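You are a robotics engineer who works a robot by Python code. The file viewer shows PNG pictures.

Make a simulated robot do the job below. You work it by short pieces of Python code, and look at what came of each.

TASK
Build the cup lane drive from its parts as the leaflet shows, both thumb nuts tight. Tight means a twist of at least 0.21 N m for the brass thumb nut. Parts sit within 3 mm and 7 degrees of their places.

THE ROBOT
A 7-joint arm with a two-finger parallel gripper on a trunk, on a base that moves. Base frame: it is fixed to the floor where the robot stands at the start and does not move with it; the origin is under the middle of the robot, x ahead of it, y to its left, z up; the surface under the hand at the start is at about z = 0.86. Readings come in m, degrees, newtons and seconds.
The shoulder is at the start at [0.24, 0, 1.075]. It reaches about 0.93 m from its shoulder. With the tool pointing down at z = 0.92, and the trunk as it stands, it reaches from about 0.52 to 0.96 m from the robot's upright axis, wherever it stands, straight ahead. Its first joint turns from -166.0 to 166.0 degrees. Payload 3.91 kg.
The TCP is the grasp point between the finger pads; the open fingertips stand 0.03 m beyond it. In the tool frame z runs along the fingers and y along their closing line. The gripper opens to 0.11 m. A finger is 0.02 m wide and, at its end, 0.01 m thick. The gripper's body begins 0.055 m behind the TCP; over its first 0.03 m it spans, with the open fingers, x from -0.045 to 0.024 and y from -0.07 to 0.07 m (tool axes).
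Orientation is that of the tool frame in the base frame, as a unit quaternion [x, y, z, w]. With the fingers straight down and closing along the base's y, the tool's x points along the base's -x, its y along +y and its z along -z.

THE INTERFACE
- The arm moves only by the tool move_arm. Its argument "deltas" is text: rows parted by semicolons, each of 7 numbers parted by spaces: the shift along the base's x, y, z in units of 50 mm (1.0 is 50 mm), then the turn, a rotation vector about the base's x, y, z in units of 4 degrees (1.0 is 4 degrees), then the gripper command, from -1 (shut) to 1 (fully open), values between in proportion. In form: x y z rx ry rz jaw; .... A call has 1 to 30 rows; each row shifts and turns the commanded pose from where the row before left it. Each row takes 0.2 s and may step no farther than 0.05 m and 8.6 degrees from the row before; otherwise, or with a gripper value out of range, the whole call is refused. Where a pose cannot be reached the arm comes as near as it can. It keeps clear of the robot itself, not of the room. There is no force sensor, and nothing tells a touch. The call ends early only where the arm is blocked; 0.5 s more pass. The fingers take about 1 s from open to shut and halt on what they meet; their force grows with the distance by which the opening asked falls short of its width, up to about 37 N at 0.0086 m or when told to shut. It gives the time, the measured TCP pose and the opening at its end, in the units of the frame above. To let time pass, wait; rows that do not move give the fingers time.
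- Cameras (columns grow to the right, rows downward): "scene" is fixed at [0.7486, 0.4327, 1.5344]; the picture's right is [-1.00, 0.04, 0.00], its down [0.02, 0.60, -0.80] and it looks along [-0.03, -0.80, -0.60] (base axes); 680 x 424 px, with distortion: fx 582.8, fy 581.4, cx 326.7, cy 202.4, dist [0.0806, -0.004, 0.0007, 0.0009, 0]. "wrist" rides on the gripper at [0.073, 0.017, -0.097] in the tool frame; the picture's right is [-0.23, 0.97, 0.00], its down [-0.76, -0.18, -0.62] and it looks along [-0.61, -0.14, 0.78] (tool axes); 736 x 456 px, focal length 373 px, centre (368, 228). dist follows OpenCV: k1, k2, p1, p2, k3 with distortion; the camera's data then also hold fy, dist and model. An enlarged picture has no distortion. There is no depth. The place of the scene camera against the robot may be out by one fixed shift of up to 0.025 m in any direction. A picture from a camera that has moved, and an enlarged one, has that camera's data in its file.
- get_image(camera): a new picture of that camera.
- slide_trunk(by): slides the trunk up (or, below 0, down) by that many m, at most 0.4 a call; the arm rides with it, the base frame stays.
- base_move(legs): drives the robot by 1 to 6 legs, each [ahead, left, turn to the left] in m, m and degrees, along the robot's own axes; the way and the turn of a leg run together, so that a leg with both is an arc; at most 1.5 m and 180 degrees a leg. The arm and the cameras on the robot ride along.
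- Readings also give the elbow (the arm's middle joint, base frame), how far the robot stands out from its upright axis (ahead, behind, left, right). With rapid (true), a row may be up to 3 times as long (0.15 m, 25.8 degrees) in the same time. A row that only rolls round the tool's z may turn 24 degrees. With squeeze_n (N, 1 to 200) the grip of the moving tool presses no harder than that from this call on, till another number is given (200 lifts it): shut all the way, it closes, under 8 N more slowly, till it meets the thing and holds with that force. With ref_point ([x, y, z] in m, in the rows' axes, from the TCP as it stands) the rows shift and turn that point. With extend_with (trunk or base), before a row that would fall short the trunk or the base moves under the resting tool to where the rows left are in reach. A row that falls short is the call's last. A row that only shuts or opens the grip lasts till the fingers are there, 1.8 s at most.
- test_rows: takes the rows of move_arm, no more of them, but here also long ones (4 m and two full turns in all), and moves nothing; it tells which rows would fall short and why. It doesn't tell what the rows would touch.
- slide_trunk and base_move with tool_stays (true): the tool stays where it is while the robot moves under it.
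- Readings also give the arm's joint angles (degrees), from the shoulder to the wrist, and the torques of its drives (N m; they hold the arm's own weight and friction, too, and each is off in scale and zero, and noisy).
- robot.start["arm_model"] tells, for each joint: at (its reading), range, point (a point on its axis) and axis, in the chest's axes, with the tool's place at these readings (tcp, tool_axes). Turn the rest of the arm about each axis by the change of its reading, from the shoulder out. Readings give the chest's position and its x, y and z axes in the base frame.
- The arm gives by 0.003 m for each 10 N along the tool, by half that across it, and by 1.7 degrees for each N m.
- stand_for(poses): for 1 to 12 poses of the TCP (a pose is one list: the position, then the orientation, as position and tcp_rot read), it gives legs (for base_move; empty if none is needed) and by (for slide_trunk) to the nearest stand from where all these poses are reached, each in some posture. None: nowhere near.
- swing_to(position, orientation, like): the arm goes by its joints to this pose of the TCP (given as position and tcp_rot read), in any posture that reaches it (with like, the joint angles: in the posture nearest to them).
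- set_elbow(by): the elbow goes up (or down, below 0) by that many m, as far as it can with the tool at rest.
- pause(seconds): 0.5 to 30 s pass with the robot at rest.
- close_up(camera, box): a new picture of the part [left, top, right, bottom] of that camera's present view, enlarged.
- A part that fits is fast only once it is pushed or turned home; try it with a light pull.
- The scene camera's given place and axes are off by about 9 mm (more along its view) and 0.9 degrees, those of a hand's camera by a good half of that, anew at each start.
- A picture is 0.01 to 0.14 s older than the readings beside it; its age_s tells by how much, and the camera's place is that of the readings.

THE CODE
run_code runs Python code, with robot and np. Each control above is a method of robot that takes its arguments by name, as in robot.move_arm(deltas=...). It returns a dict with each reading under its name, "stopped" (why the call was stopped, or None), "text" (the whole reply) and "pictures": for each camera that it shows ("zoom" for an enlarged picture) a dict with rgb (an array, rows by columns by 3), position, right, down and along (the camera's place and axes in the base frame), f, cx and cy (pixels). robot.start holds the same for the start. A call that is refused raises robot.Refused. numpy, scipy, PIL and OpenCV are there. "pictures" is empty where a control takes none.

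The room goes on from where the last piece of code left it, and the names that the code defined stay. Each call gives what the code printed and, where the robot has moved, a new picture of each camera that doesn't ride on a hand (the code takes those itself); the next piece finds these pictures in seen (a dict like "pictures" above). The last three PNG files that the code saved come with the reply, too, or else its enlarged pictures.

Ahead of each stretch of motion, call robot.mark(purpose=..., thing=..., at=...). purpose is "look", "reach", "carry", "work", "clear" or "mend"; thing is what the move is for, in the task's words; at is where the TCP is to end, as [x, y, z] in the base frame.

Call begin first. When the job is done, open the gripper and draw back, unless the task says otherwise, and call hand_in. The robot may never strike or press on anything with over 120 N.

Request:
begin()

```text
The code runs in /workdir/runs/start0.
clock: 0.0
position: [0.623, 0.165, 1.081]
tcp_rot: [0.0, 1.0, 0.0, 0.0]
finger_gap: 0.11
joint angles: [-81.4, 104.0, 66.8, 110.7, -112.1, -105.7, -35.4]
joint torques: [1.15, 15.35, -8.53, -3.0, 0.09, 0.25, 0.14]
elbow: [0.3255, 0.336, 1.176]
trunk travel left (down, up): [-0.59, 0.092]
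robot x, y, heading: [-0.0001, 0.002, -0.1]
stands out: [0.673, 0.34, 0.409, 0.34]
chest position: [0.1398, 0.0008, 1.0763]
chest axes: [[1.0, 0.0, 0.0], [0.0, 1.0, 0.0], [0.0, 0.0, 1.0]]
at 0 s; pictures: scene
```

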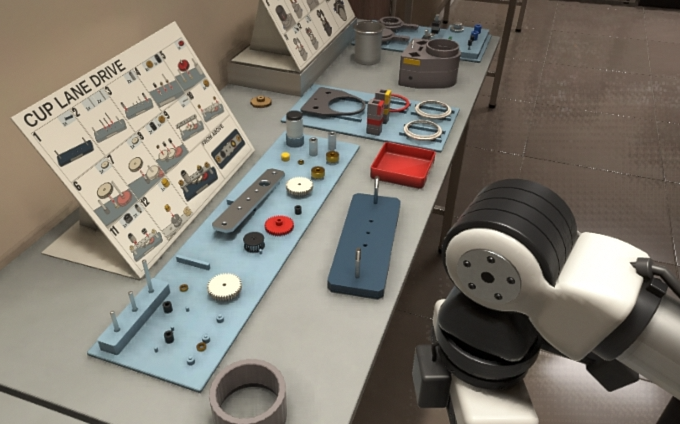

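```python
print(robot.start.keys())
print(robot.start['arm_model'])
for k,v in robot.start['pictures'].items():
    print(k,{a:(b if a!='rgb' else b.shape) for a,b in v.items()})
r=robot.close_up(camera='scene',box=[0,10,270,290])
print(r['text'])
print({a:(b if a!='rgb' else b.shape) for a,b in r['pictures']['zoom'].items()})
r=robot.get_image(camera='wrist')
print({a:(b if a!='rgb' else b.shape) for a,b in r['pictures']['wrist'].items()})
from PIL import Image
Image.fromarray(r['pictures']['wrist']['rgb']).save('w0.png')
z=robot.close_up(camera='scene',box=[0,10,270,290])
Image.fromarray(z['pictures']['zoom']['rgb']).save('z0.png')
```

```text
dict_keys(['stopped', 'text', 'clock', 'position', 'tcp_rot', 'finger_gap', 'joint angles', 'joint torques', 'elbow', 'trunk travel left (down, up)', 'robot x, y, heading', 'stands out', 'chest position', 'chest axes', 'pictures', 'arm_model'])
{'at': [-81.35, 104.03, 66.81, 110.74, -112.1, -105.74, -35.41], 'range': [[-164.0, 164.0], [-66.0, 124.0], [-147.0, 147.0], [2.0, 147.0], [-164.0, 164.0], [-115.0, 115.0], [-172.0, 172.0]], 'point': [[0.1, 0.0, 0.1], [0.1, 0.0, 0.0], [0.1158, 0.1036, 0.0262], [0.1841, 0.3371, 0.1008], [0.2904, 0.3016, 0.1448], [0.4826, 0.1653, 0.2112], [0.4826, 0.1652, 0.1412]], 'axis': [[0.0, 0.0, -1.0], [0.9886, -0.1503, 0.0], [0.1458, 0.9591, 0.2425], [0.4228, 0.1612, -0.8918], [0.7848, -0.5571, 0.2714], [-0.5789, -0.8154, 0.0001], [0.0001, -0.0002, -1.0]], 'slides': [False, False, False, False, False, False, False], 'tcp': [0.4826, 0.1652, 0.0062], 'tool_axes': [[-1.0, -0.0007, -0.0001], [-0.0007, 1.0, -0.0002], [0.0001, -0.0002, -1.0]]}
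scene {'position': array([0.7486, 0.4327, 1.5344]), 'right': array([-0.9992,  0.0393,  0.    ]), 'down': array([ 0.0236,  0.5998, -0.7998]), 'along': array([-0.0315, -0.7992, -0.6002]), 'f': 582.8, 'cx': 326.7, 'cy': 202.4, 'fy': 581.4, 'dist': array([ 0.0806, -0.004 ,  0.0007,  0.0009,  0.    ]), 'model': 'radial', 'age_s': 0.07, 'rgb': (424, 680, 3)}
wrist {'position': array([0.5511, 0.1826, 1.1801]), 'right': array([ 0.2252,  0.9743, -0.0026]), 'down': array([ 0.762 , -0.1744,  0.6237]), 'along': array([ 0.6072, -0.1425, -0.7817]), 'f': 372.7, 'cx': 368.0, 'cy': 228.0, 'age_s': 0.086, 'rgb': (456, 736, 3)}
1.52 times; it has an f, cx and cy of its own
{'position': array([0.7486, 0.4327, 1.5344]), 'right': array([-0.9992,  0.0393,  0.    ]), 'down': array([ 0.0236,  0.5998, -0.7998]), 'along': array([-0.0315, -0.7992, -0.6002]), 'f': 885.2, 'cx': 538.0, 'cy': 290.3, 'age_s': 0.07, 'rgb': (423, 680, 3)}
{'position': array([0.5511, 0.1826, 1.1801]), 'right': array([ 0.2252,  0.9743, -0.0026]), 'down': array([ 0.762 , -0.1744,  0.6237]), 'along': array([ 0.6072, -0.1425, -0.7817]), 'f': 372.7, 'cx': 368.0, 'cy': 228.0, 'age_s': 0.086, 'rgb': (456, 736, 3)}
at 0 s; pictures: w0.png, z0.png
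```

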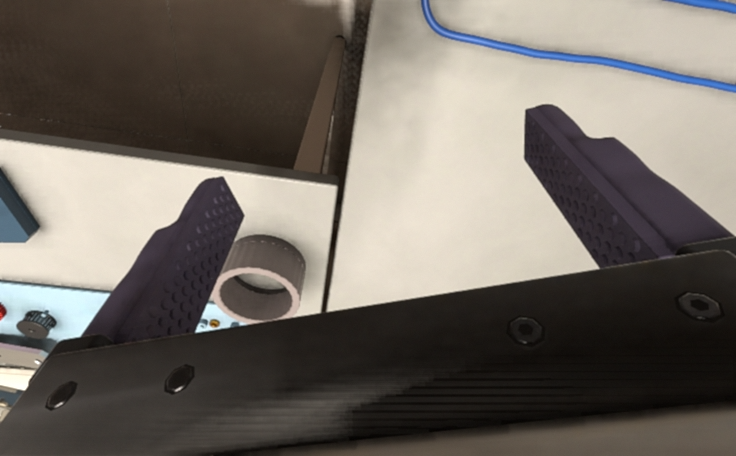

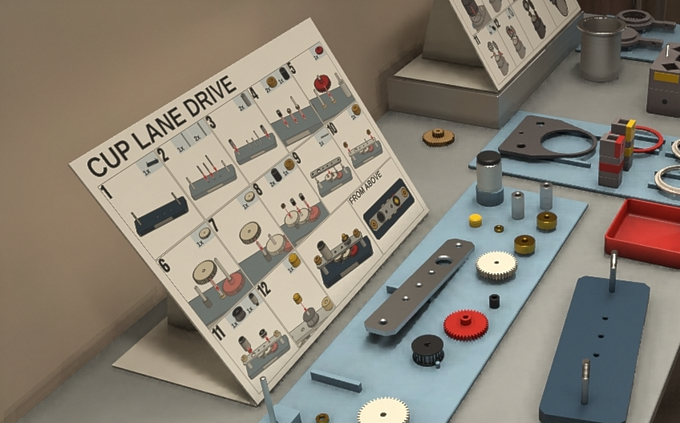

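```python
import cv2
def mosaic(cam, box, scale=6, W=680,H=424):
    # returns virtual pinhole picture composed of zoom tiles
    x0,y0,x1,y1=box
    tw,th=W/scale,H/scale
    tiles=[]
    xs=np.arange(x0,x1,tw*0.85); ys=np.arange(y0,y1,th*0.85)
    for y in ys:
        for x in xs:
            xx=min(x,W-tw); yy=min(y,H-th)
            z=robot.close_up(camera=cam,box=[float(xx),float(yy),float(xx+tw),float(yy+th)])['pictures']['zoom']
            tiles.append(z)
    return tiles
def compose(tiles,f=None):
    if f is None: f=np.median([t['f'] for t in tiles])
    us=[];vs=[]
    for t in tiles:
        h,w=t['rgb'].shape[:2]
        us+= [(0-t['cx'])/t['f']*f,(w-t['cx'])/t['f']*f]; vs+=[(0-t['cy'])/t['f']*f,(h-t['cy'])/t['f']*f]
    cx,cy=-np.floor(min(us)),-np.floor(min(vs)); W=int(max(us)+cx);H=int(max(vs)+cy)
    acc=np.zeros((H,W,3),np.float32);wt=np.zeros((H,W),np.float32)
    for t in tiles:
        s=f/t['f'];M=np.array([[s,0,cx-s*t['cx']],[0,s,cy-s*t['cy']]])
        h,w=t['rgb'].shape[:2]
        m=np.minimum.outer(np.minimum(np.arange(h),h-1-np.arange(h)),np.minimum(np.arange(w),w-1-np.arange(w))).astype(np.float32)
        m=np.clip(m-1,0,30)
        mm=cv2.warpAffine(m,M,(W,H))
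        acc+=cv2.warpAffine(t['rgb'].astype(np.float32),M,(W,H),flags=cv2.INTER_CUBIC)*mm[...,None];wt+=mm
    out=dict(tiles[0]);out['rgb']=np.clip(acc/np.maximum(wt,1e-6)[...,None],0,255).astype(np.uint8);out.update(f=f,cx=cx,cy=cy)
    return out
tiles=mosaic('scene',[0,0,480,424])
print(len(tiles),[ (t['f'],t['rgb'].shape) for t in tiles[:3]])
S0=compose(tiles)
print(S0['rgb'].shape,S0['f'],S0['cx'],S0['cy'])
Image.fromarray(S0['rgb']).save('S0.png')
def save(a,n): Image.fromarray(a).save(n)
save(S0['rgb'][100:1800,50:1700],'a.png')
```

```text
40 [(3498.7, (423, 680, 3)), (3502.9, (423, 680, 3)), (3519.6, (423, 680, 3))]
(2531, 2964, 3) 3502.9 1934.0 1210.0
at 0 s; pictures: a.png
```

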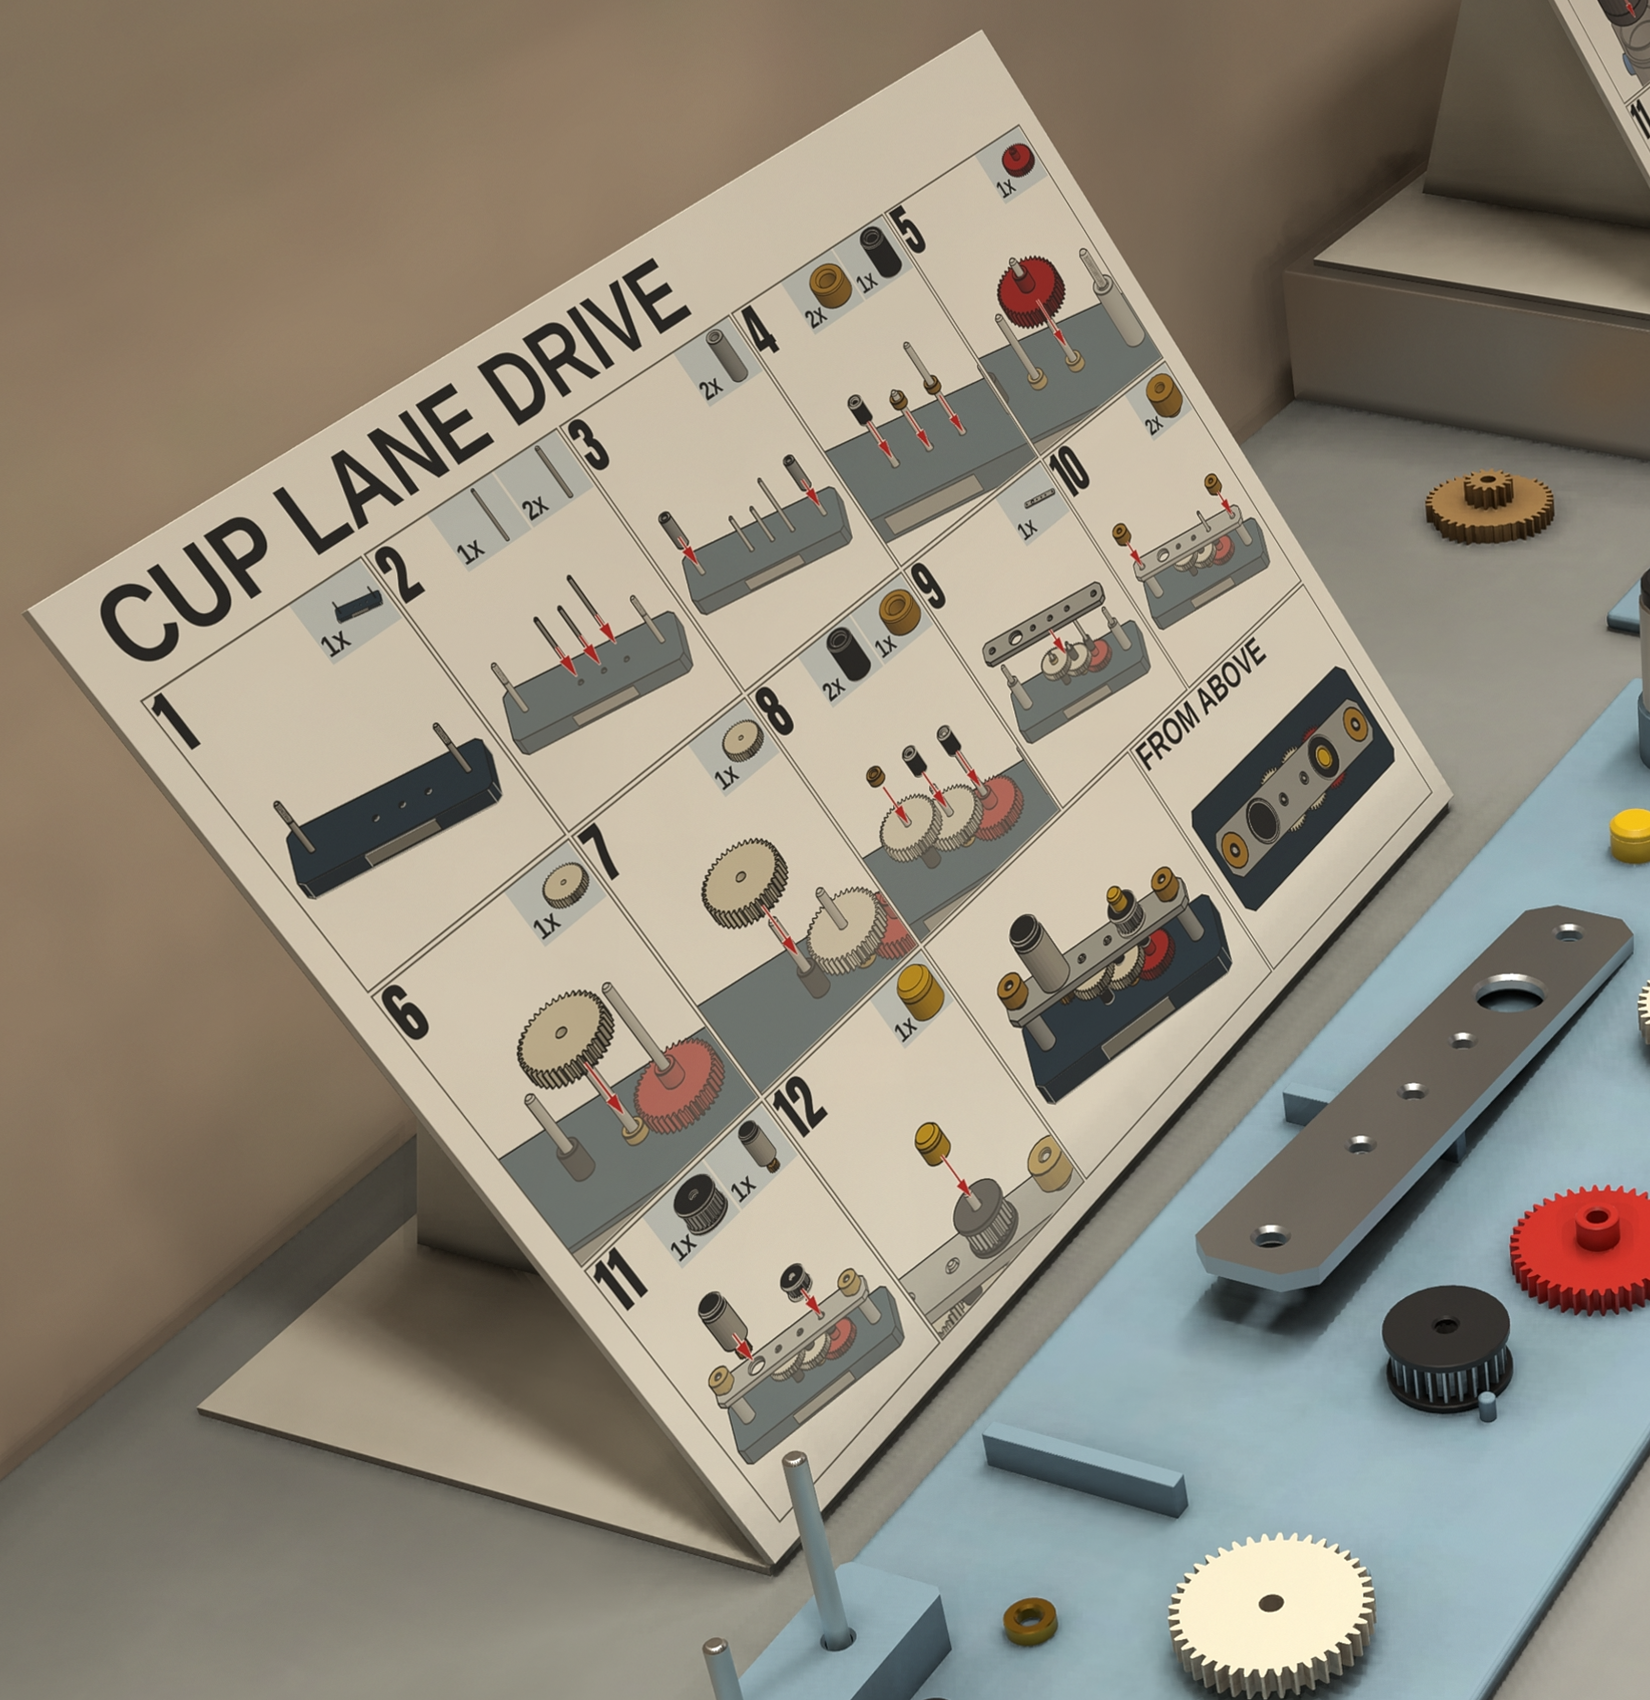

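```python
src=np.float32([[30,608],[982,30],[1451,797],[778,1562]])+np.float32([50,100])
Wl,Hl=2800,2000
Hm=cv2.getPerspectiveTransform(src,np.float32([[0,0],[Wl,0],[Wl,Hl],[0,Hl]]))
L=cv2.warpPerspective(S0['rgb'],Hm,(Wl,Hl),flags=cv2.INTER_CUBIC)
save(L[250:1400,50:1700],'a.png'); save(L[250:1400,1150:2800],'b.png'); save(L[1300:2000,50:2800],'c.png')
```

```text
at 0 s; pictures: a.png, b.png
```

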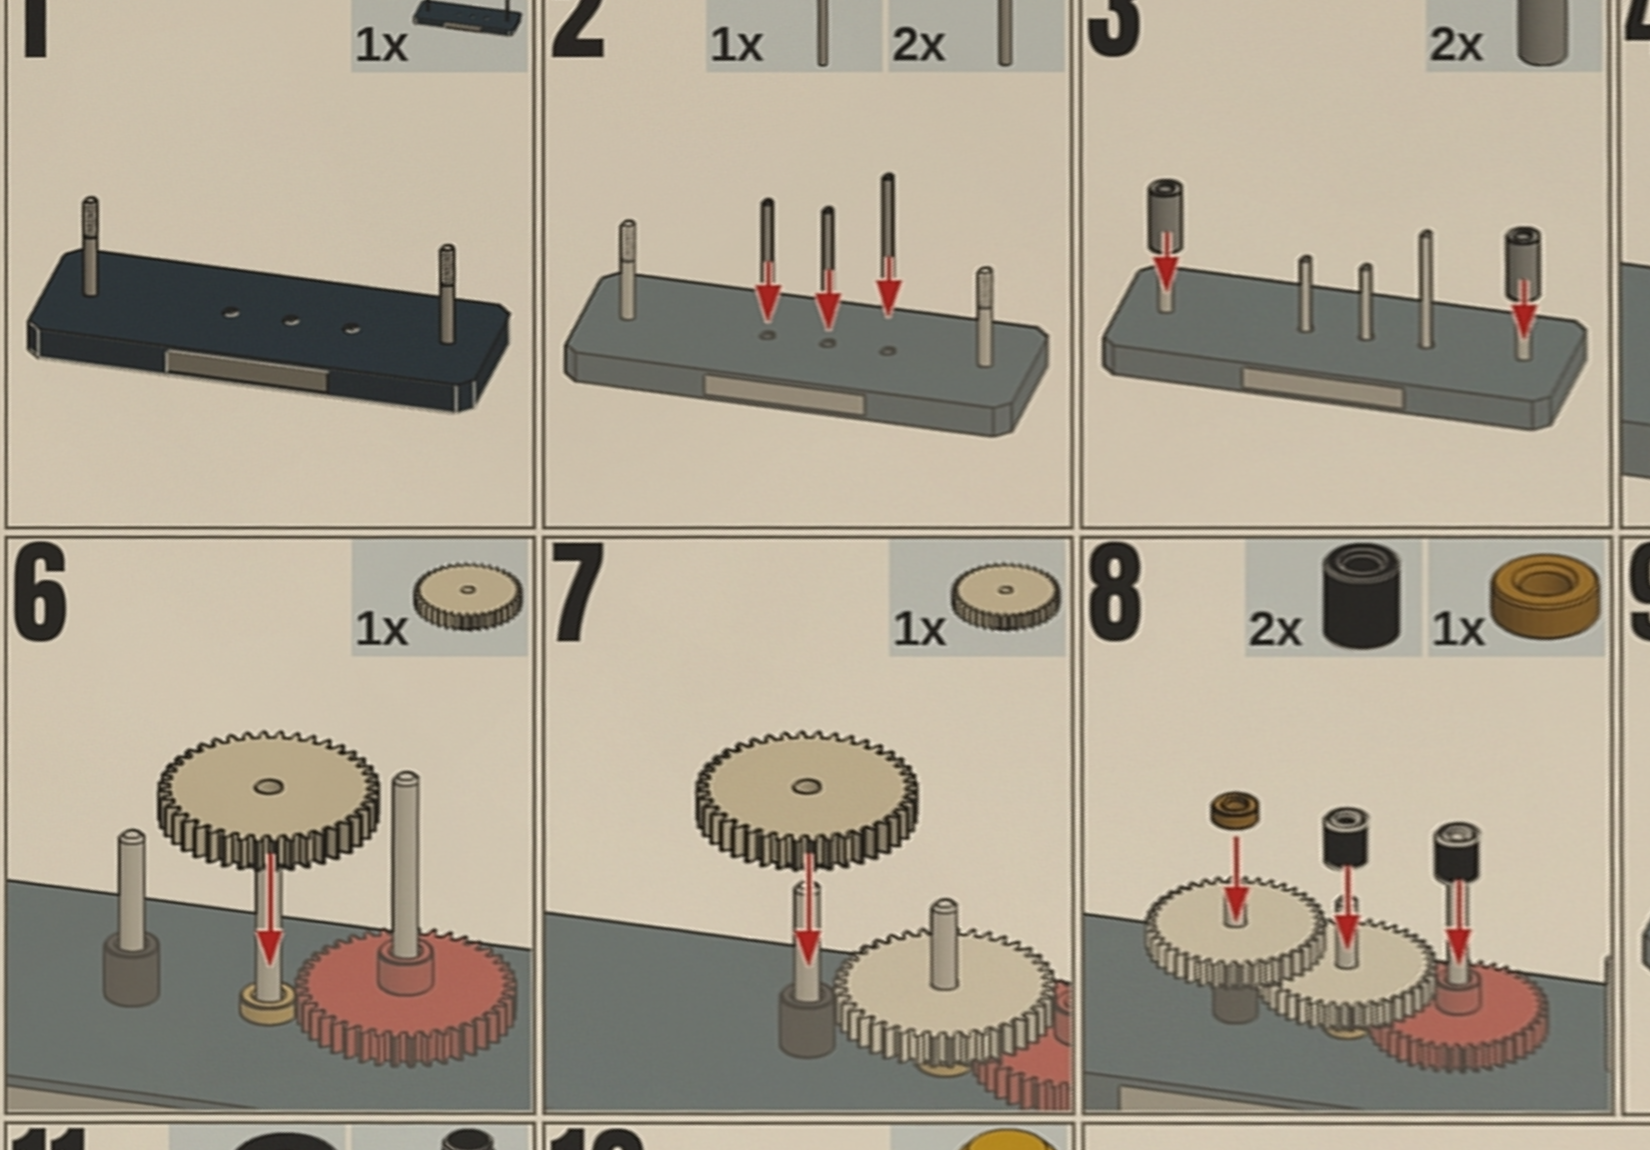

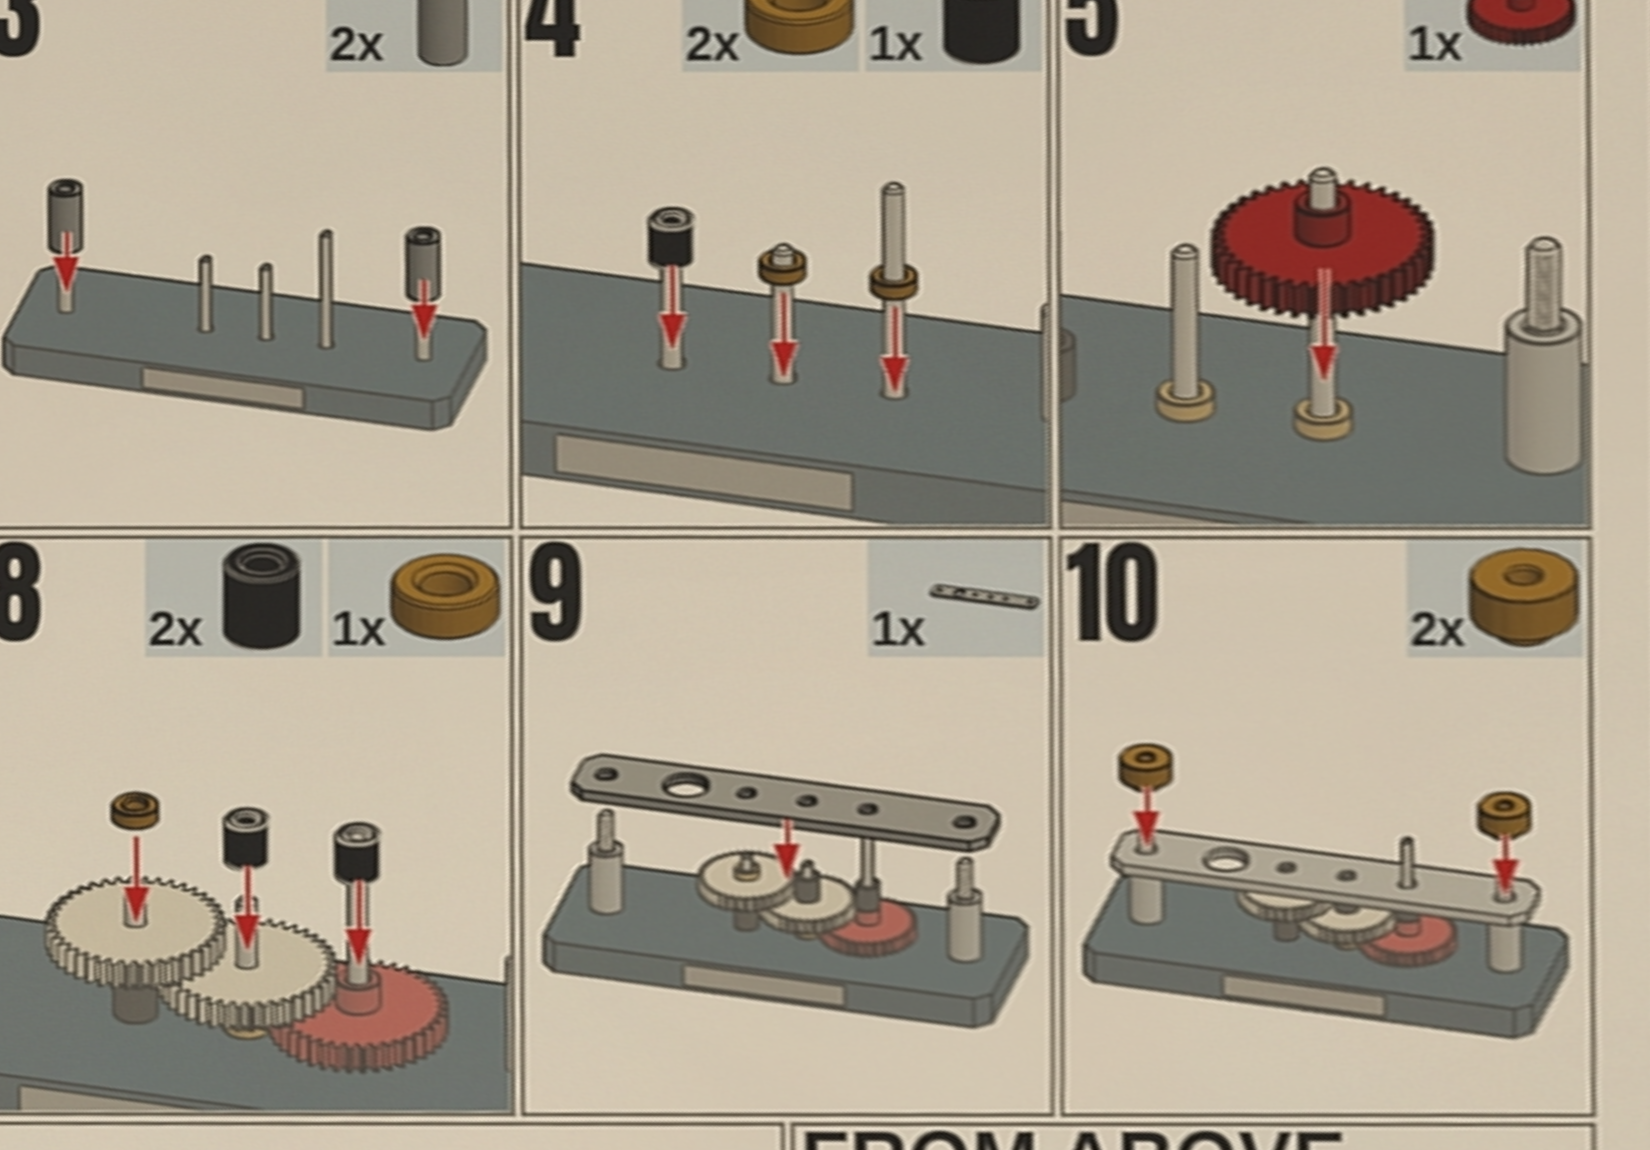

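```python
save(S0['rgb'][1400:2531,450:1850],'a.png'); save(S0['rgb'][600:1650,1200:2400],'b.png'); save(S0['rgb'][800:1900,1850:2750],'c.png')
```

```text
at 0 s; pictures: a.png, b.png, c.png
```

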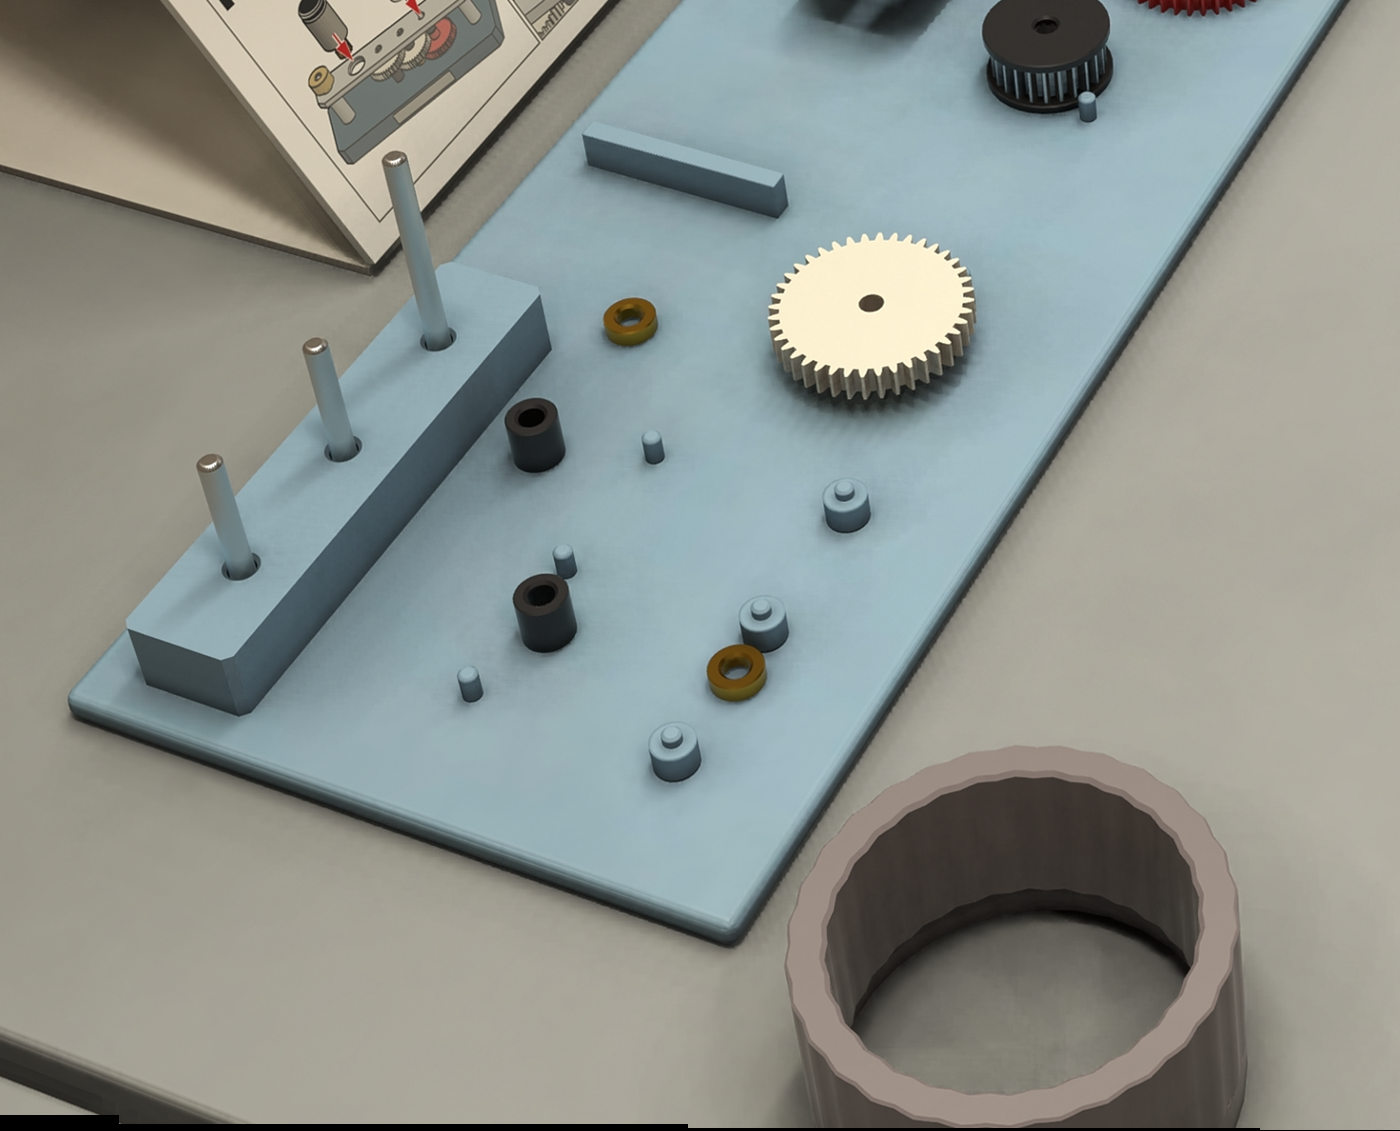

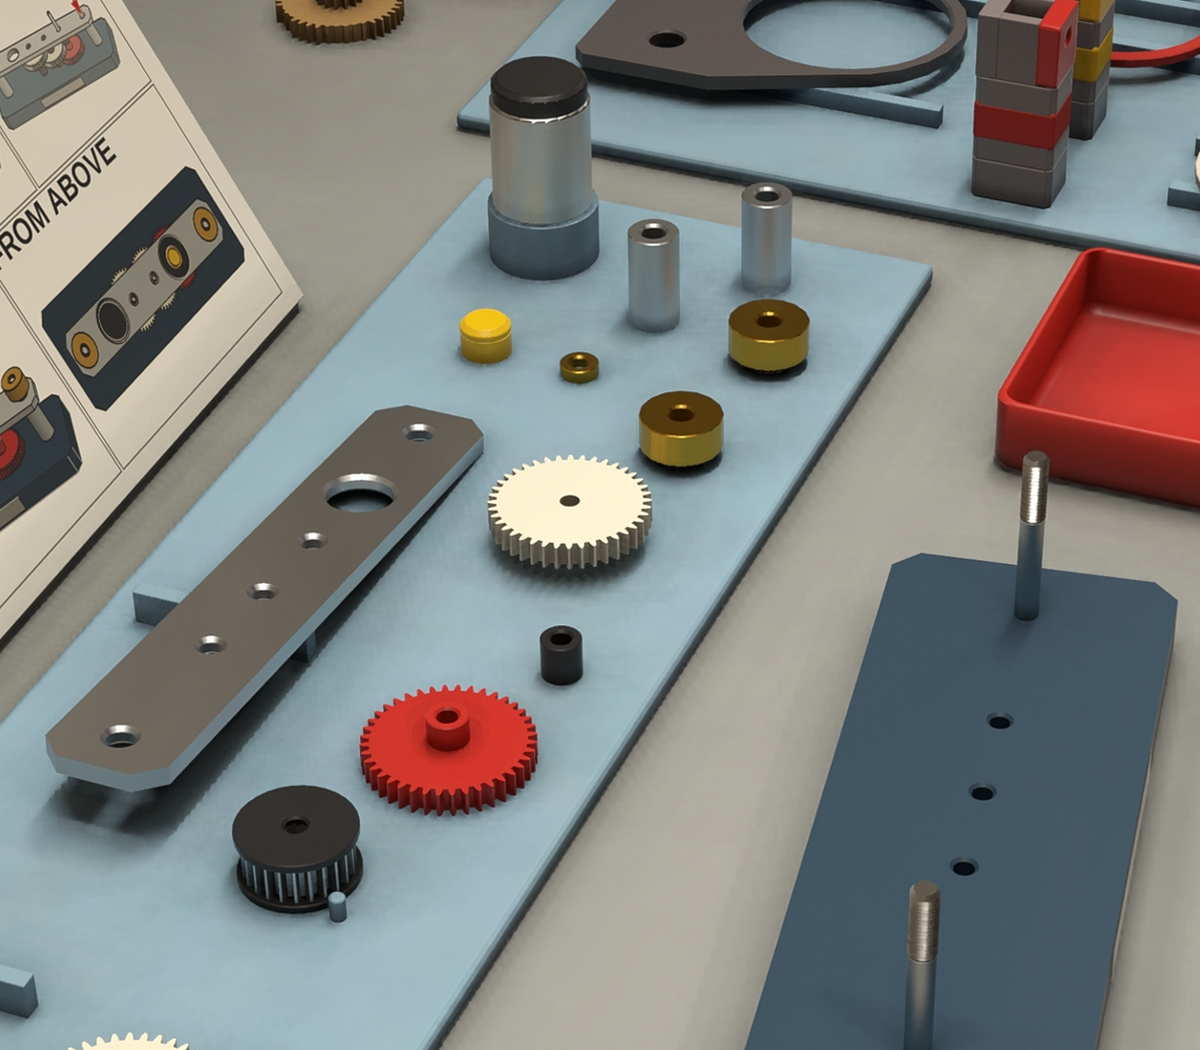

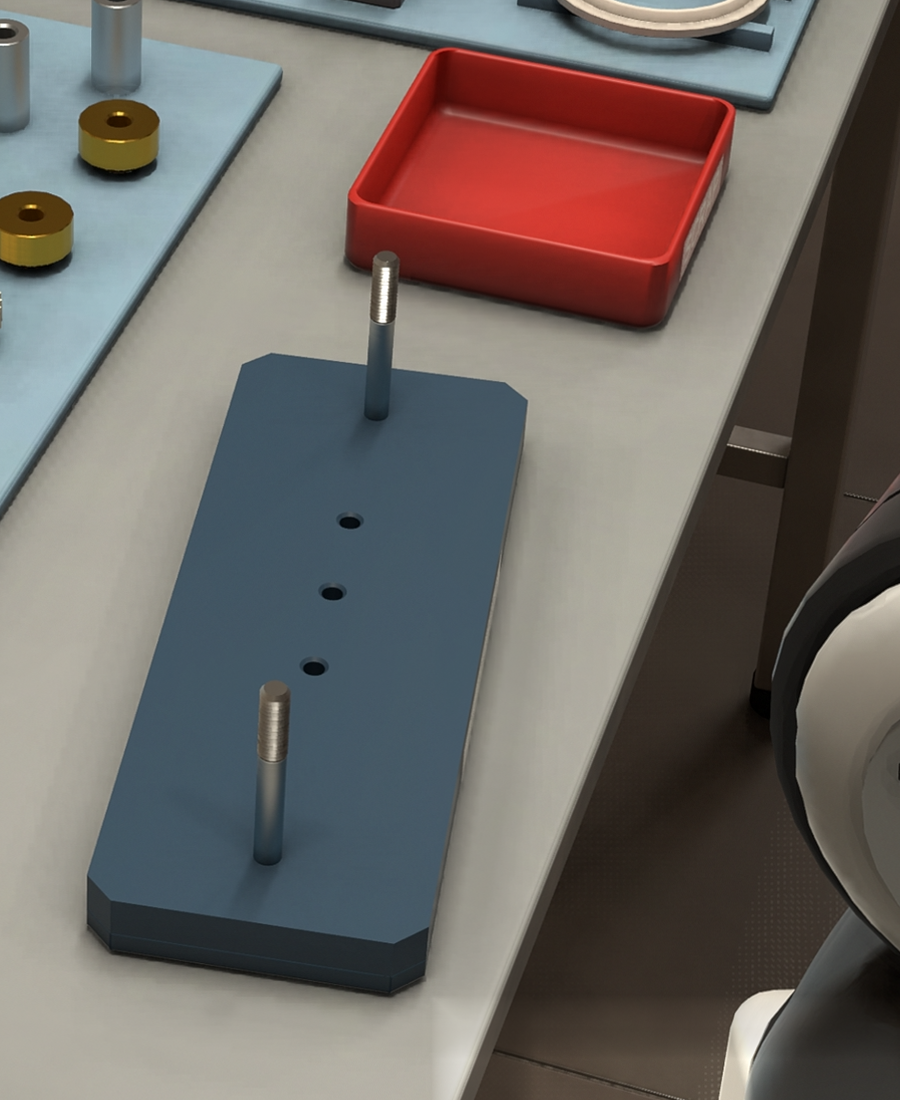

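```python
save(L[1330:2000,50:1400],'a.png'); save(L[1330:2000,1100:2800],'b.png'); save(cv2.resize(L[170:380,50:2800],None,fx=0.65,fy=0.65,interpolation=cv2.INTER_AREA),'c.png')
```

```text
at 0 s; pictures: a.png, b.png, c.png
```

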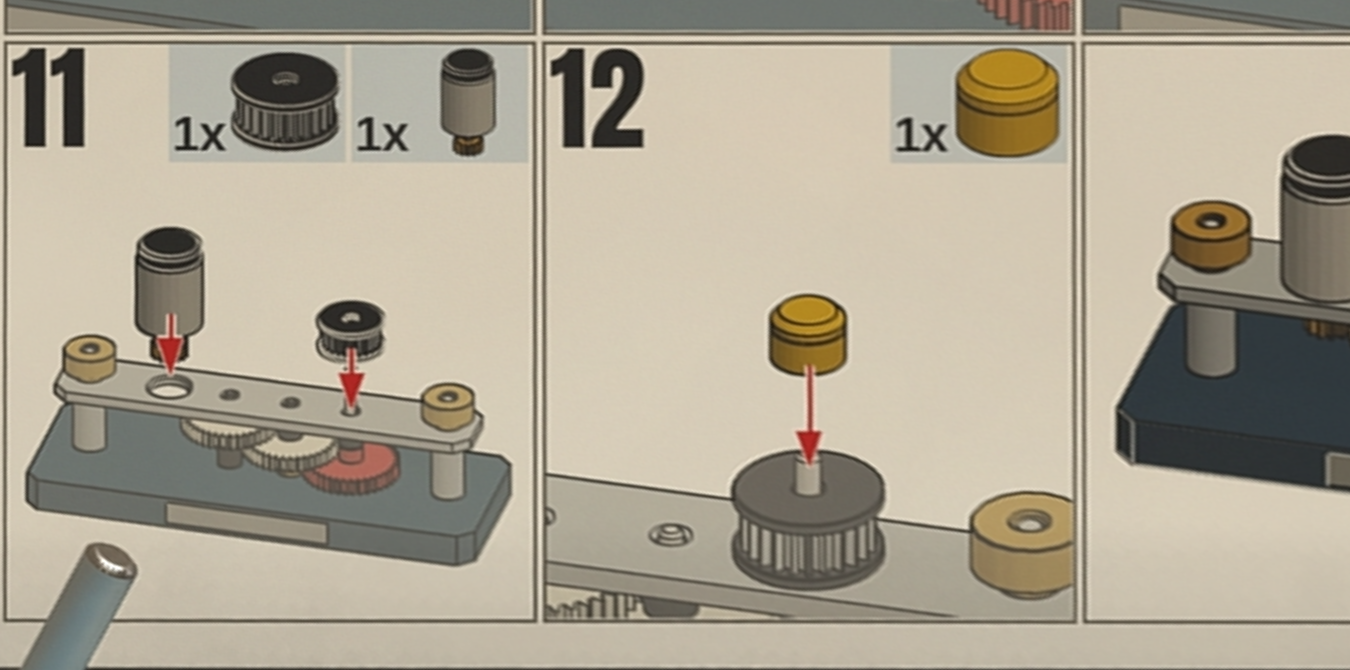

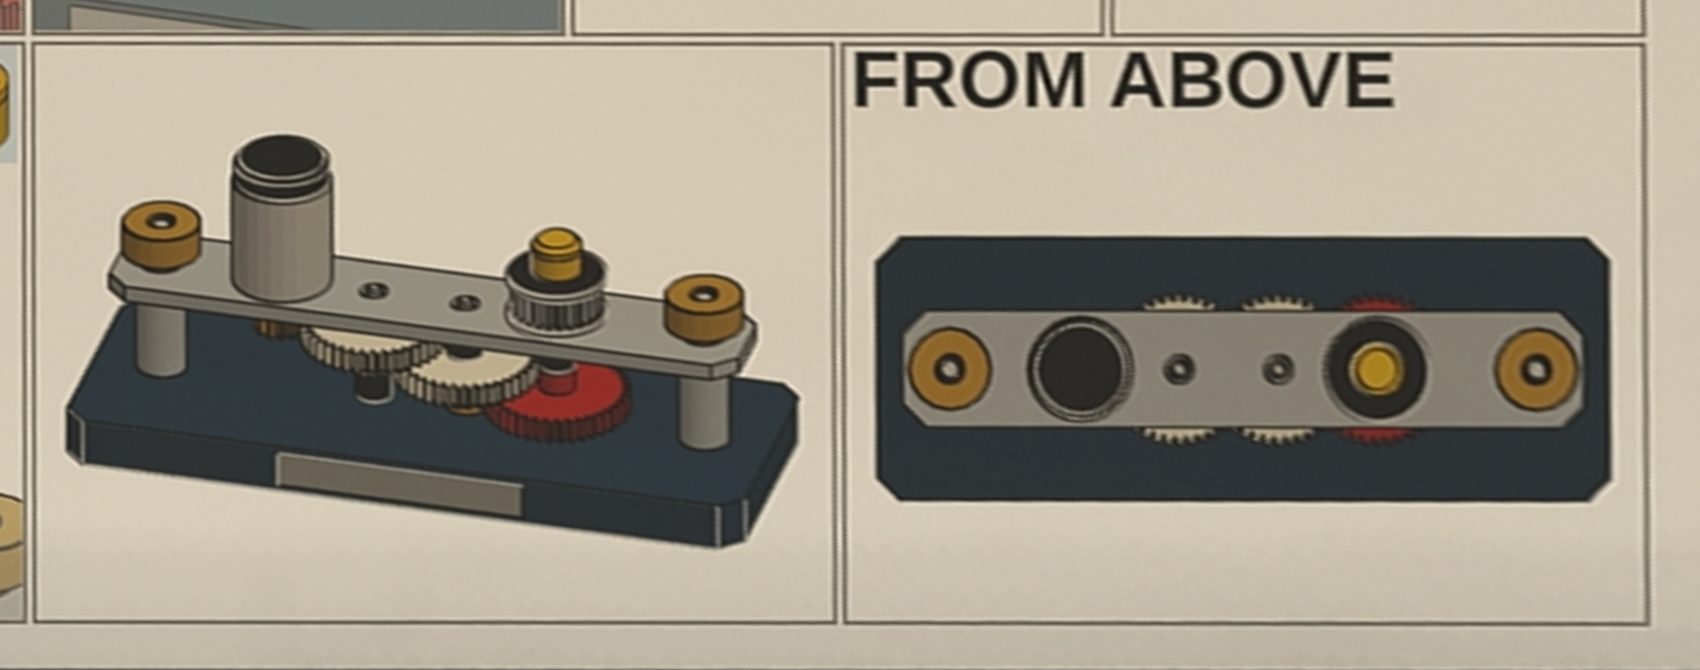

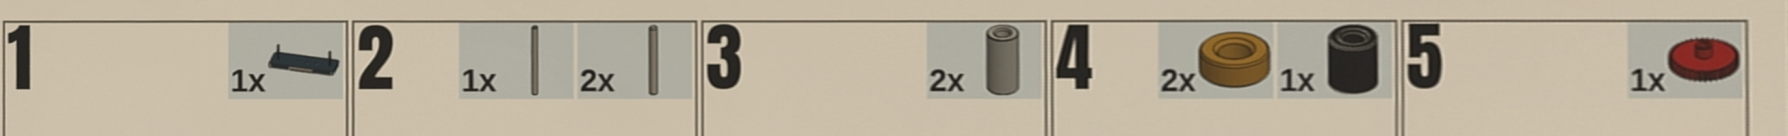

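```python
from scipy.spatial.transform import Rotation as Rot
np.set_printoptions(precision=4,suppress=True,linewidth=160)
def ray(p,u,v):
    d=p['along']+p['right']*(u-p['cx'])/p['f']+p['down']*(v-p['cy'])/p['f']
    return d/np.linalg.norm(d)
def onz(p,u,v,z):
    d=ray(p,u,v); return p['position']+d*(z-p['position'][2])/d[2]
def proj(p,X):
    X=np.asarray(X,float)-p['position']; zz=X@p['along']
    return np.stack([p['cx']+p['f']*(X@p['right'])/zz,p['cy']+p['f']*(X@p['down'])/zz],-1)
A=np.array([450,1400]);B=np.array([1200,600]);C=np.array([1850,800])
pts={'studL_base':(C+[268,857],.878),'studR_base':(C+[376,414],.878),'h1':(C+[314,666],.878),'h2':(C+[332,592],.878),'h3':(C+[350,521],.878),
'shaftA':(A+[241,567],.884),'shaftB':(A+[343,450],.884),'shaftL':(A+[438,340],.884),'br1':(A+[630,315],.869),'br2':(A+[736,666],.869),'bk1':(A+[532,417],.878),'bk2':(A+[541,594],.878),'w1':(A+[871,302],.882),
'pul':(B+[296,824],.883),'red':(B+[447,715],.881),'bk3':(B+[561,638],.878),'w2':(B+[570,500],.882),'n1':(B+[681,413],.881),'n2':(B+[769,320],.881),'br3':(B+[579,361],.869),'cap':(B+[485,322],.876),'p1':(B+[653,232],.9),'p2':(B+[767,195],.9),'mot':(B+[539,80],.93),
'plA':(B+[120,736],.88),'plB':(B+[419,432],.88),'matc1':(A+[735,935],.864),'matc2':(A+[70,700],.864),'matc3':(B+[932,268],.864),'matc4':(B+[487,180],.864),
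'edge1':(C+[470,1090],.86),'edge2':(C+[880,10],.86),'leafBL':(np.array([828,1662]),.862),'leafBR':(np.array([1501,897]),.862),'ring':(A+[1012,935],.91),'trayc':(C+[545,160],.88)}
P0={}
for k,(uv,z) in pts.items():
    P0[k]=onz(S0,uv[0],uv[1],z); print(k,P0[k], round(np.hypot(*P0[k][:2]),3))
for a,b in [('studL_base','h1'),('h1','h2'),('h2','h3'),('h3','studR_base'),('studL_base','studR_base'),('plA','plB'),('matc1','matc3'),('matc1','matc2'),('edge1','edge2')]:
    d=P0[b]-P0[a];print(a,b,np.linalg.norm(d),np.degrees(np.arctan2(d[1],d[0])))
for k in ['position','tcp_rot','joint angles','finger_gap','chest position','robot x, y, heading']: print(k,robot.start[k])
```

```text
studL_base [ 0.6729 -0.2408  0.878 ] 0.715
studR_base [ 0.6233 -0.4357  0.878 ] 0.76
h1 [ 0.6535 -0.3175  0.878 ] 0.727
h2 [ 0.6453 -0.35    0.878 ] 0.734
h3 [ 0.6367 -0.3828  0.878 ] 0.743
shaftA [ 1.0247 -0.1424  0.884 ] 1.035
shaftB [ 1.0085 -0.1794  0.884 ] 1.024
shaftL [ 0.9925 -0.2168  0.884 ] 1.016
br1 [ 0.949 -0.239  0.869] 0.979
br2 [ 0.9055 -0.1201  0.869 ] 0.913
bk1 [ 0.9655 -0.1945  0.878 ] 0.985
bk2 [ 0.9531 -0.1364  0.878 ] 0.963
w1 [ 0.8829 -0.2282  0.882 ] 0.912
pul [ 0.8438 -0.3375  0.883 ] 0.909
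red [ 0.8021 -0.3885  0.881 ] 0.891
bk3 [ 0.7681 -0.429   0.878 ] 0.88
w2 [ 0.7651 -0.4974  0.882 ] 0.913
n1 [ 0.7278 -0.5482  0.881 ] 0.911
n2 [ 0.6954 -0.6055  0.881 ] 0.922
br3 [ 0.7621 -0.6004  0.869 ] 0.97
cap [ 0.7949 -0.6161  0.876 ] 1.006
p1 [ 0.7351 -0.6349  0.9   ] 0.971
p2 [ 0.6937 -0.6591  0.9   ] 0.957
mot [ 0.7745 -0.6926  0.93  ] 1.039
plA [ 0.8989 -0.3835  0.88  ] 0.977
plB [ 0.8154 -0.5417  0.88  ] 0.979
matc1 [ 0.897  -0.0483  0.864 ] 0.898
matc2 [ 1.0639 -0.1203  0.864 ] 1.071
matc3 [ 0.6327 -0.6658  0.864 ] 0.918
matc4 [ 0.7968 -0.7366  0.864 ] 1.085
edge1 [ 0.6263 -0.1729  0.86  ] 0.65
edge2 [ 0.4024 -0.7054  0.86  ] 0.812
leafBL [ 1.023  -0.2692  0.862 ] 1.058
leafBR [ 0.8629 -0.658   0.862 ] 1.085
ring [ 0.8293 -0.0131  0.91  ] 0.829
trayc [ 0.5502 -0.5756  0.88  ] 0.796
studL_base h1 0.07908339081142039 -104.17801734521665
h1 h2 0.03353919288310349 -104.2648931984607
h2 h3 0.03392877507196024 -104.62594919407705
h3 studR_base 0.054515003693518437 -104.26536514651693
studL_base studR_base 0.20106562002226083 -104.29177696214663
plA plB 0.17888394699975016 -117.82299971123582
matc1 matc3 0.6716910063112798 -113.17461966925092
matc1 matc2 0.18171855374800058 -23.317492211447718
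edge1 edge2 0.5776347406521503 -112.80772610424287
position [0.623, 0.165, 1.081]
tcp_rot [0.0, 1.0, 0.0, 0.0]
joint angles [-81.4, 104.0, 66.8, 110.7, -112.1, -105.7, -35.4]
finger_gap 0.11
chest position [0.1398, 0.0008, 1.0763]
robot x, y, heading [-0.0001, 0.002, -0.1]
at 0 s; pictures: none, as the robot has not moved
```

```python
def mosaic(cam, box, scale=6):
    W,H=(680,424) if cam=='scene' else (736,456)
    x0,y0,x1,y1=box
    tw,th=W/scale,H/scale
    def starts(a,b,t,M):
        a=max(0,a);b=min(M,b)
        if b-a<=t: return [min(max((a+b-t)/2,0),M-t)]
        n=int(np.ceil((b-a-t)/(t*0.85)))+1
        return np.linspace(a,b-t,n)
    tiles=[]
    for y in starts(y0,y1,th,H):
        for x in starts(x0,x1,tw,W):
            tiles.append(robot.close_up(camera=cam,box=[float(x),float(y),float(x+tw),float(y+th)])['pictures']['zoom'])
    return tiles
import time
t=time.time()
W0=compose(mosaic('wrist',[0,0,736,456],3)); print(time.time()-t,W0['rgb'].shape,W0['f'],W0['cx'],W0['cy'],W0['position'])
save(W0['rgb'],'a.png')
w=robot.get_image(camera='wrist'); print(w['text']); w=w['pictures']['wrist']
for uv in [(328,310),(345,150),(370,0),(0,130),(336,185)]: 
    X=onz(w,*uv,0.86); print(uv,X, X[:2]@[.922,-.388], X[:2]@[.388,.922])
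def Rdown(head):  # tool x heading in degrees
    h=np.radians(head); x=np.array([np.cos(h),np.sin(h),0]); z=np.array([0,0,-1.]); return np.column_stack([x,np.cross(z,x),z])
def quat(R): return [float(a) for a in Rot.from_matrix(R).as_quat()]
poses=[list(map(float,p))+quat(Rdown(h)) for p,h in [((1.025,-.142,.93),-113),((1.025,-.142,1.0),-113),((.775,-.693,.93),-113),((.775,-.693,1.0),-113),((.673,-.24,.91),-104),((.623,-.436,.91),-104),((.673,-.24,1.02),-104)]]
print(robot.stand_for(poses=poses)['text'])
```

```text
18.886521100997925 (1368, 2208, 3) 1118.1 1104.0 684.0 [0.5511 0.1826 1.1801]
taken
(328, 310) [0.9241 0.0408 0.86  ] 0.8362142649876867 0.39614261601979645
(345, 150) [0.7034 0.1243 0.86  ] 0.6002677091743176 0.38750333425773004
(370, 0) [0.5902 0.1742 0.86  ] 0.4766217529803628 0.38961304395885776
(0, 130) [ 0.6137 -0.1767  0.86  ] 0.6344045351196862 0.07519440651411341
(336, 185) [0.7386 0.1053 0.86  ] 0.6401395222648372 0.38369130233040594
legs: [[0.3, -0.3, 0.0]]
by: -0.2
at 0 s; pictures: scene
```

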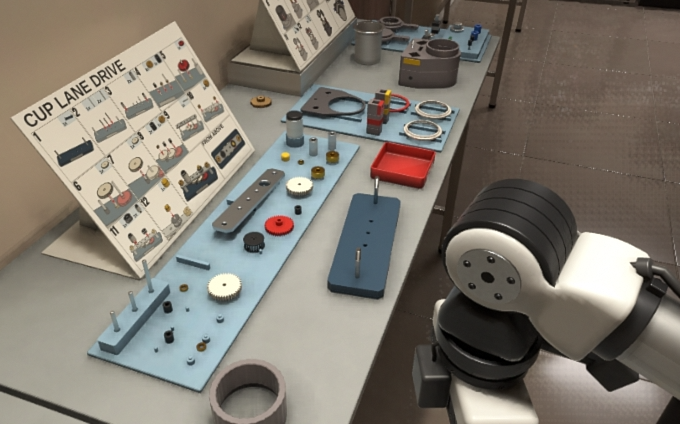

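```python
AM=robot.start['arm_model']
qa=np.array(AM['at']); PT=np.array(AM['point']); AX=np.array(AM['axis']); AX/=np.linalg.norm(AX,axis=1)[:,None]; RG=np.array(AM['range'])
T0=np.array(AM['tcp']); R0=np.array(AM['tool_axes']).T
def fk(q):
    R=np.eye(3);t=np.zeros(3);js=[]
    for i in range(7):
        js.append((R@PT[i]+t,R@AX[i]))
        Ri=Rot.from_rotvec(AX[i]*np.radians(q[i]-qa[i])).as_matrix()
        t=R@(PT[i]-Ri@PT[i])+t; R=R@Ri
    return R@T0+t,R@R0,js
def ik(p,R,q,it=100,wn=0.05):
    q=q.copy();mid=RG.mean(1);half=(RG[:,1]-RG[:,0])/2
    for _ in range(it):
        pp,RR,js=fk(q)
        e=np.r_[p-pp,0.3*Rot.from_matrix(R@RR.T).as_rotvec()]
        J=np.array([np.r_[np.cross(a,pp-o),0.3*a] for o,a in js]).T
        Ji=J.T@np.linalg.inv(J@J.T+1e-5*np.eye(6))
        g=-((q-mid)/half)**5*wn
        dq=Ji@e+(np.eye(7)-Ji@J)@g
        dq*=min(1,0.2/np.abs(dq).max()); q=np.clip(q+np.degrees(dq),RG[:,0],RG[:,1])
    return q,np.linalg.norm(e),js[3][0]
print(np.linalg.norm(PT[3]-PT[1]),np.linalg.norm(PT[5]-PT[3]),PT[5]-T0)
def trystand(bx,by,hd,cz=1.076):
    Rb=Rot.from_euler('z',hd,degrees=True).as_matrix(); c=np.array([bx,by,0])+Rb@[0.14,0,cz]
    q=qa.copy()
    for nm,p,h in [('shA',(1.025,-.142,.94),-113),('studL',(.673,-.24,.93),-104),('h1',(.653,-.317,.91),-104),('studR',(.623,-.436,.93),-104),('mot',(.775,-.693,.94),-113),('mot',(.775,-.693,1.0),-113),('pl',(.857,-.46,.91),62),('h1hi',(.653,-.317,1.02),-104),('studL',(.673,-.24,.96),60)]:
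        if h>0: q[6]+=170
        q,e,el=ik(Rb.T@(np.array(p)-c),Rb.T@Rdown(h),q); print(nm,q.round(0),round(e,4),Rb@el+c)
        if h>0: q[6]-=170
n_=np.array([.922,-.388]);l_=np.array([.388,.922])
b=0.16*n_-0.04*l_;print(b);trystand(*b,-22.8)
save(cv2.resize(W0['rgb'],None,fx=.75,fy=.75,interpolation=cv2.INTER_AREA),'a.png')
```

```text
0.3617593951786187 0.3616706374590008 [0.     0.0001 0.205 ]
[ 0.132 -0.099]
shA [-53.  95.  87.  52. -92. -95. -89.] 0.0 [ 0.6797 -0.04    1.1103]
studL [ -84.  102.   84.  137. -103.  -85. -152.] 0.0 [0.5514 0.1    1.1556]
h1 [ -70.  102.   87.  137. -100.  -83. -166.] 0.0 [0.6186 0.0408 1.1552]
studR [ -47.  122.   95.  130. -113.  -67. -172.] 0.0197 [ 0.6482 -0.0989  1.2637]
mot [  -3.   98.   91.   60.  -97.  -93. -147.] 0.0 [ 0.6774 -0.3454  1.1239]
mot [  -2.  101.   87.   57.  -98.  -98. -145.] 0.0 [ 0.6699 -0.3518  1.1473]
pl [-38.  95.  89.  87. -94. -91.  47.] 0.0 [ 0.7085 -0.1303  1.105 ]
h1hi [ -73.  112.   72.  132. -118.  -88. -161.] 0.0 [0.5919 0.0395 1.2187]
studL [ -84.  100.   77.  136. -106.  -91.   44.] 0.0 [0.5531 0.1009 1.1479]
at 0 s; pictures: a.png
```

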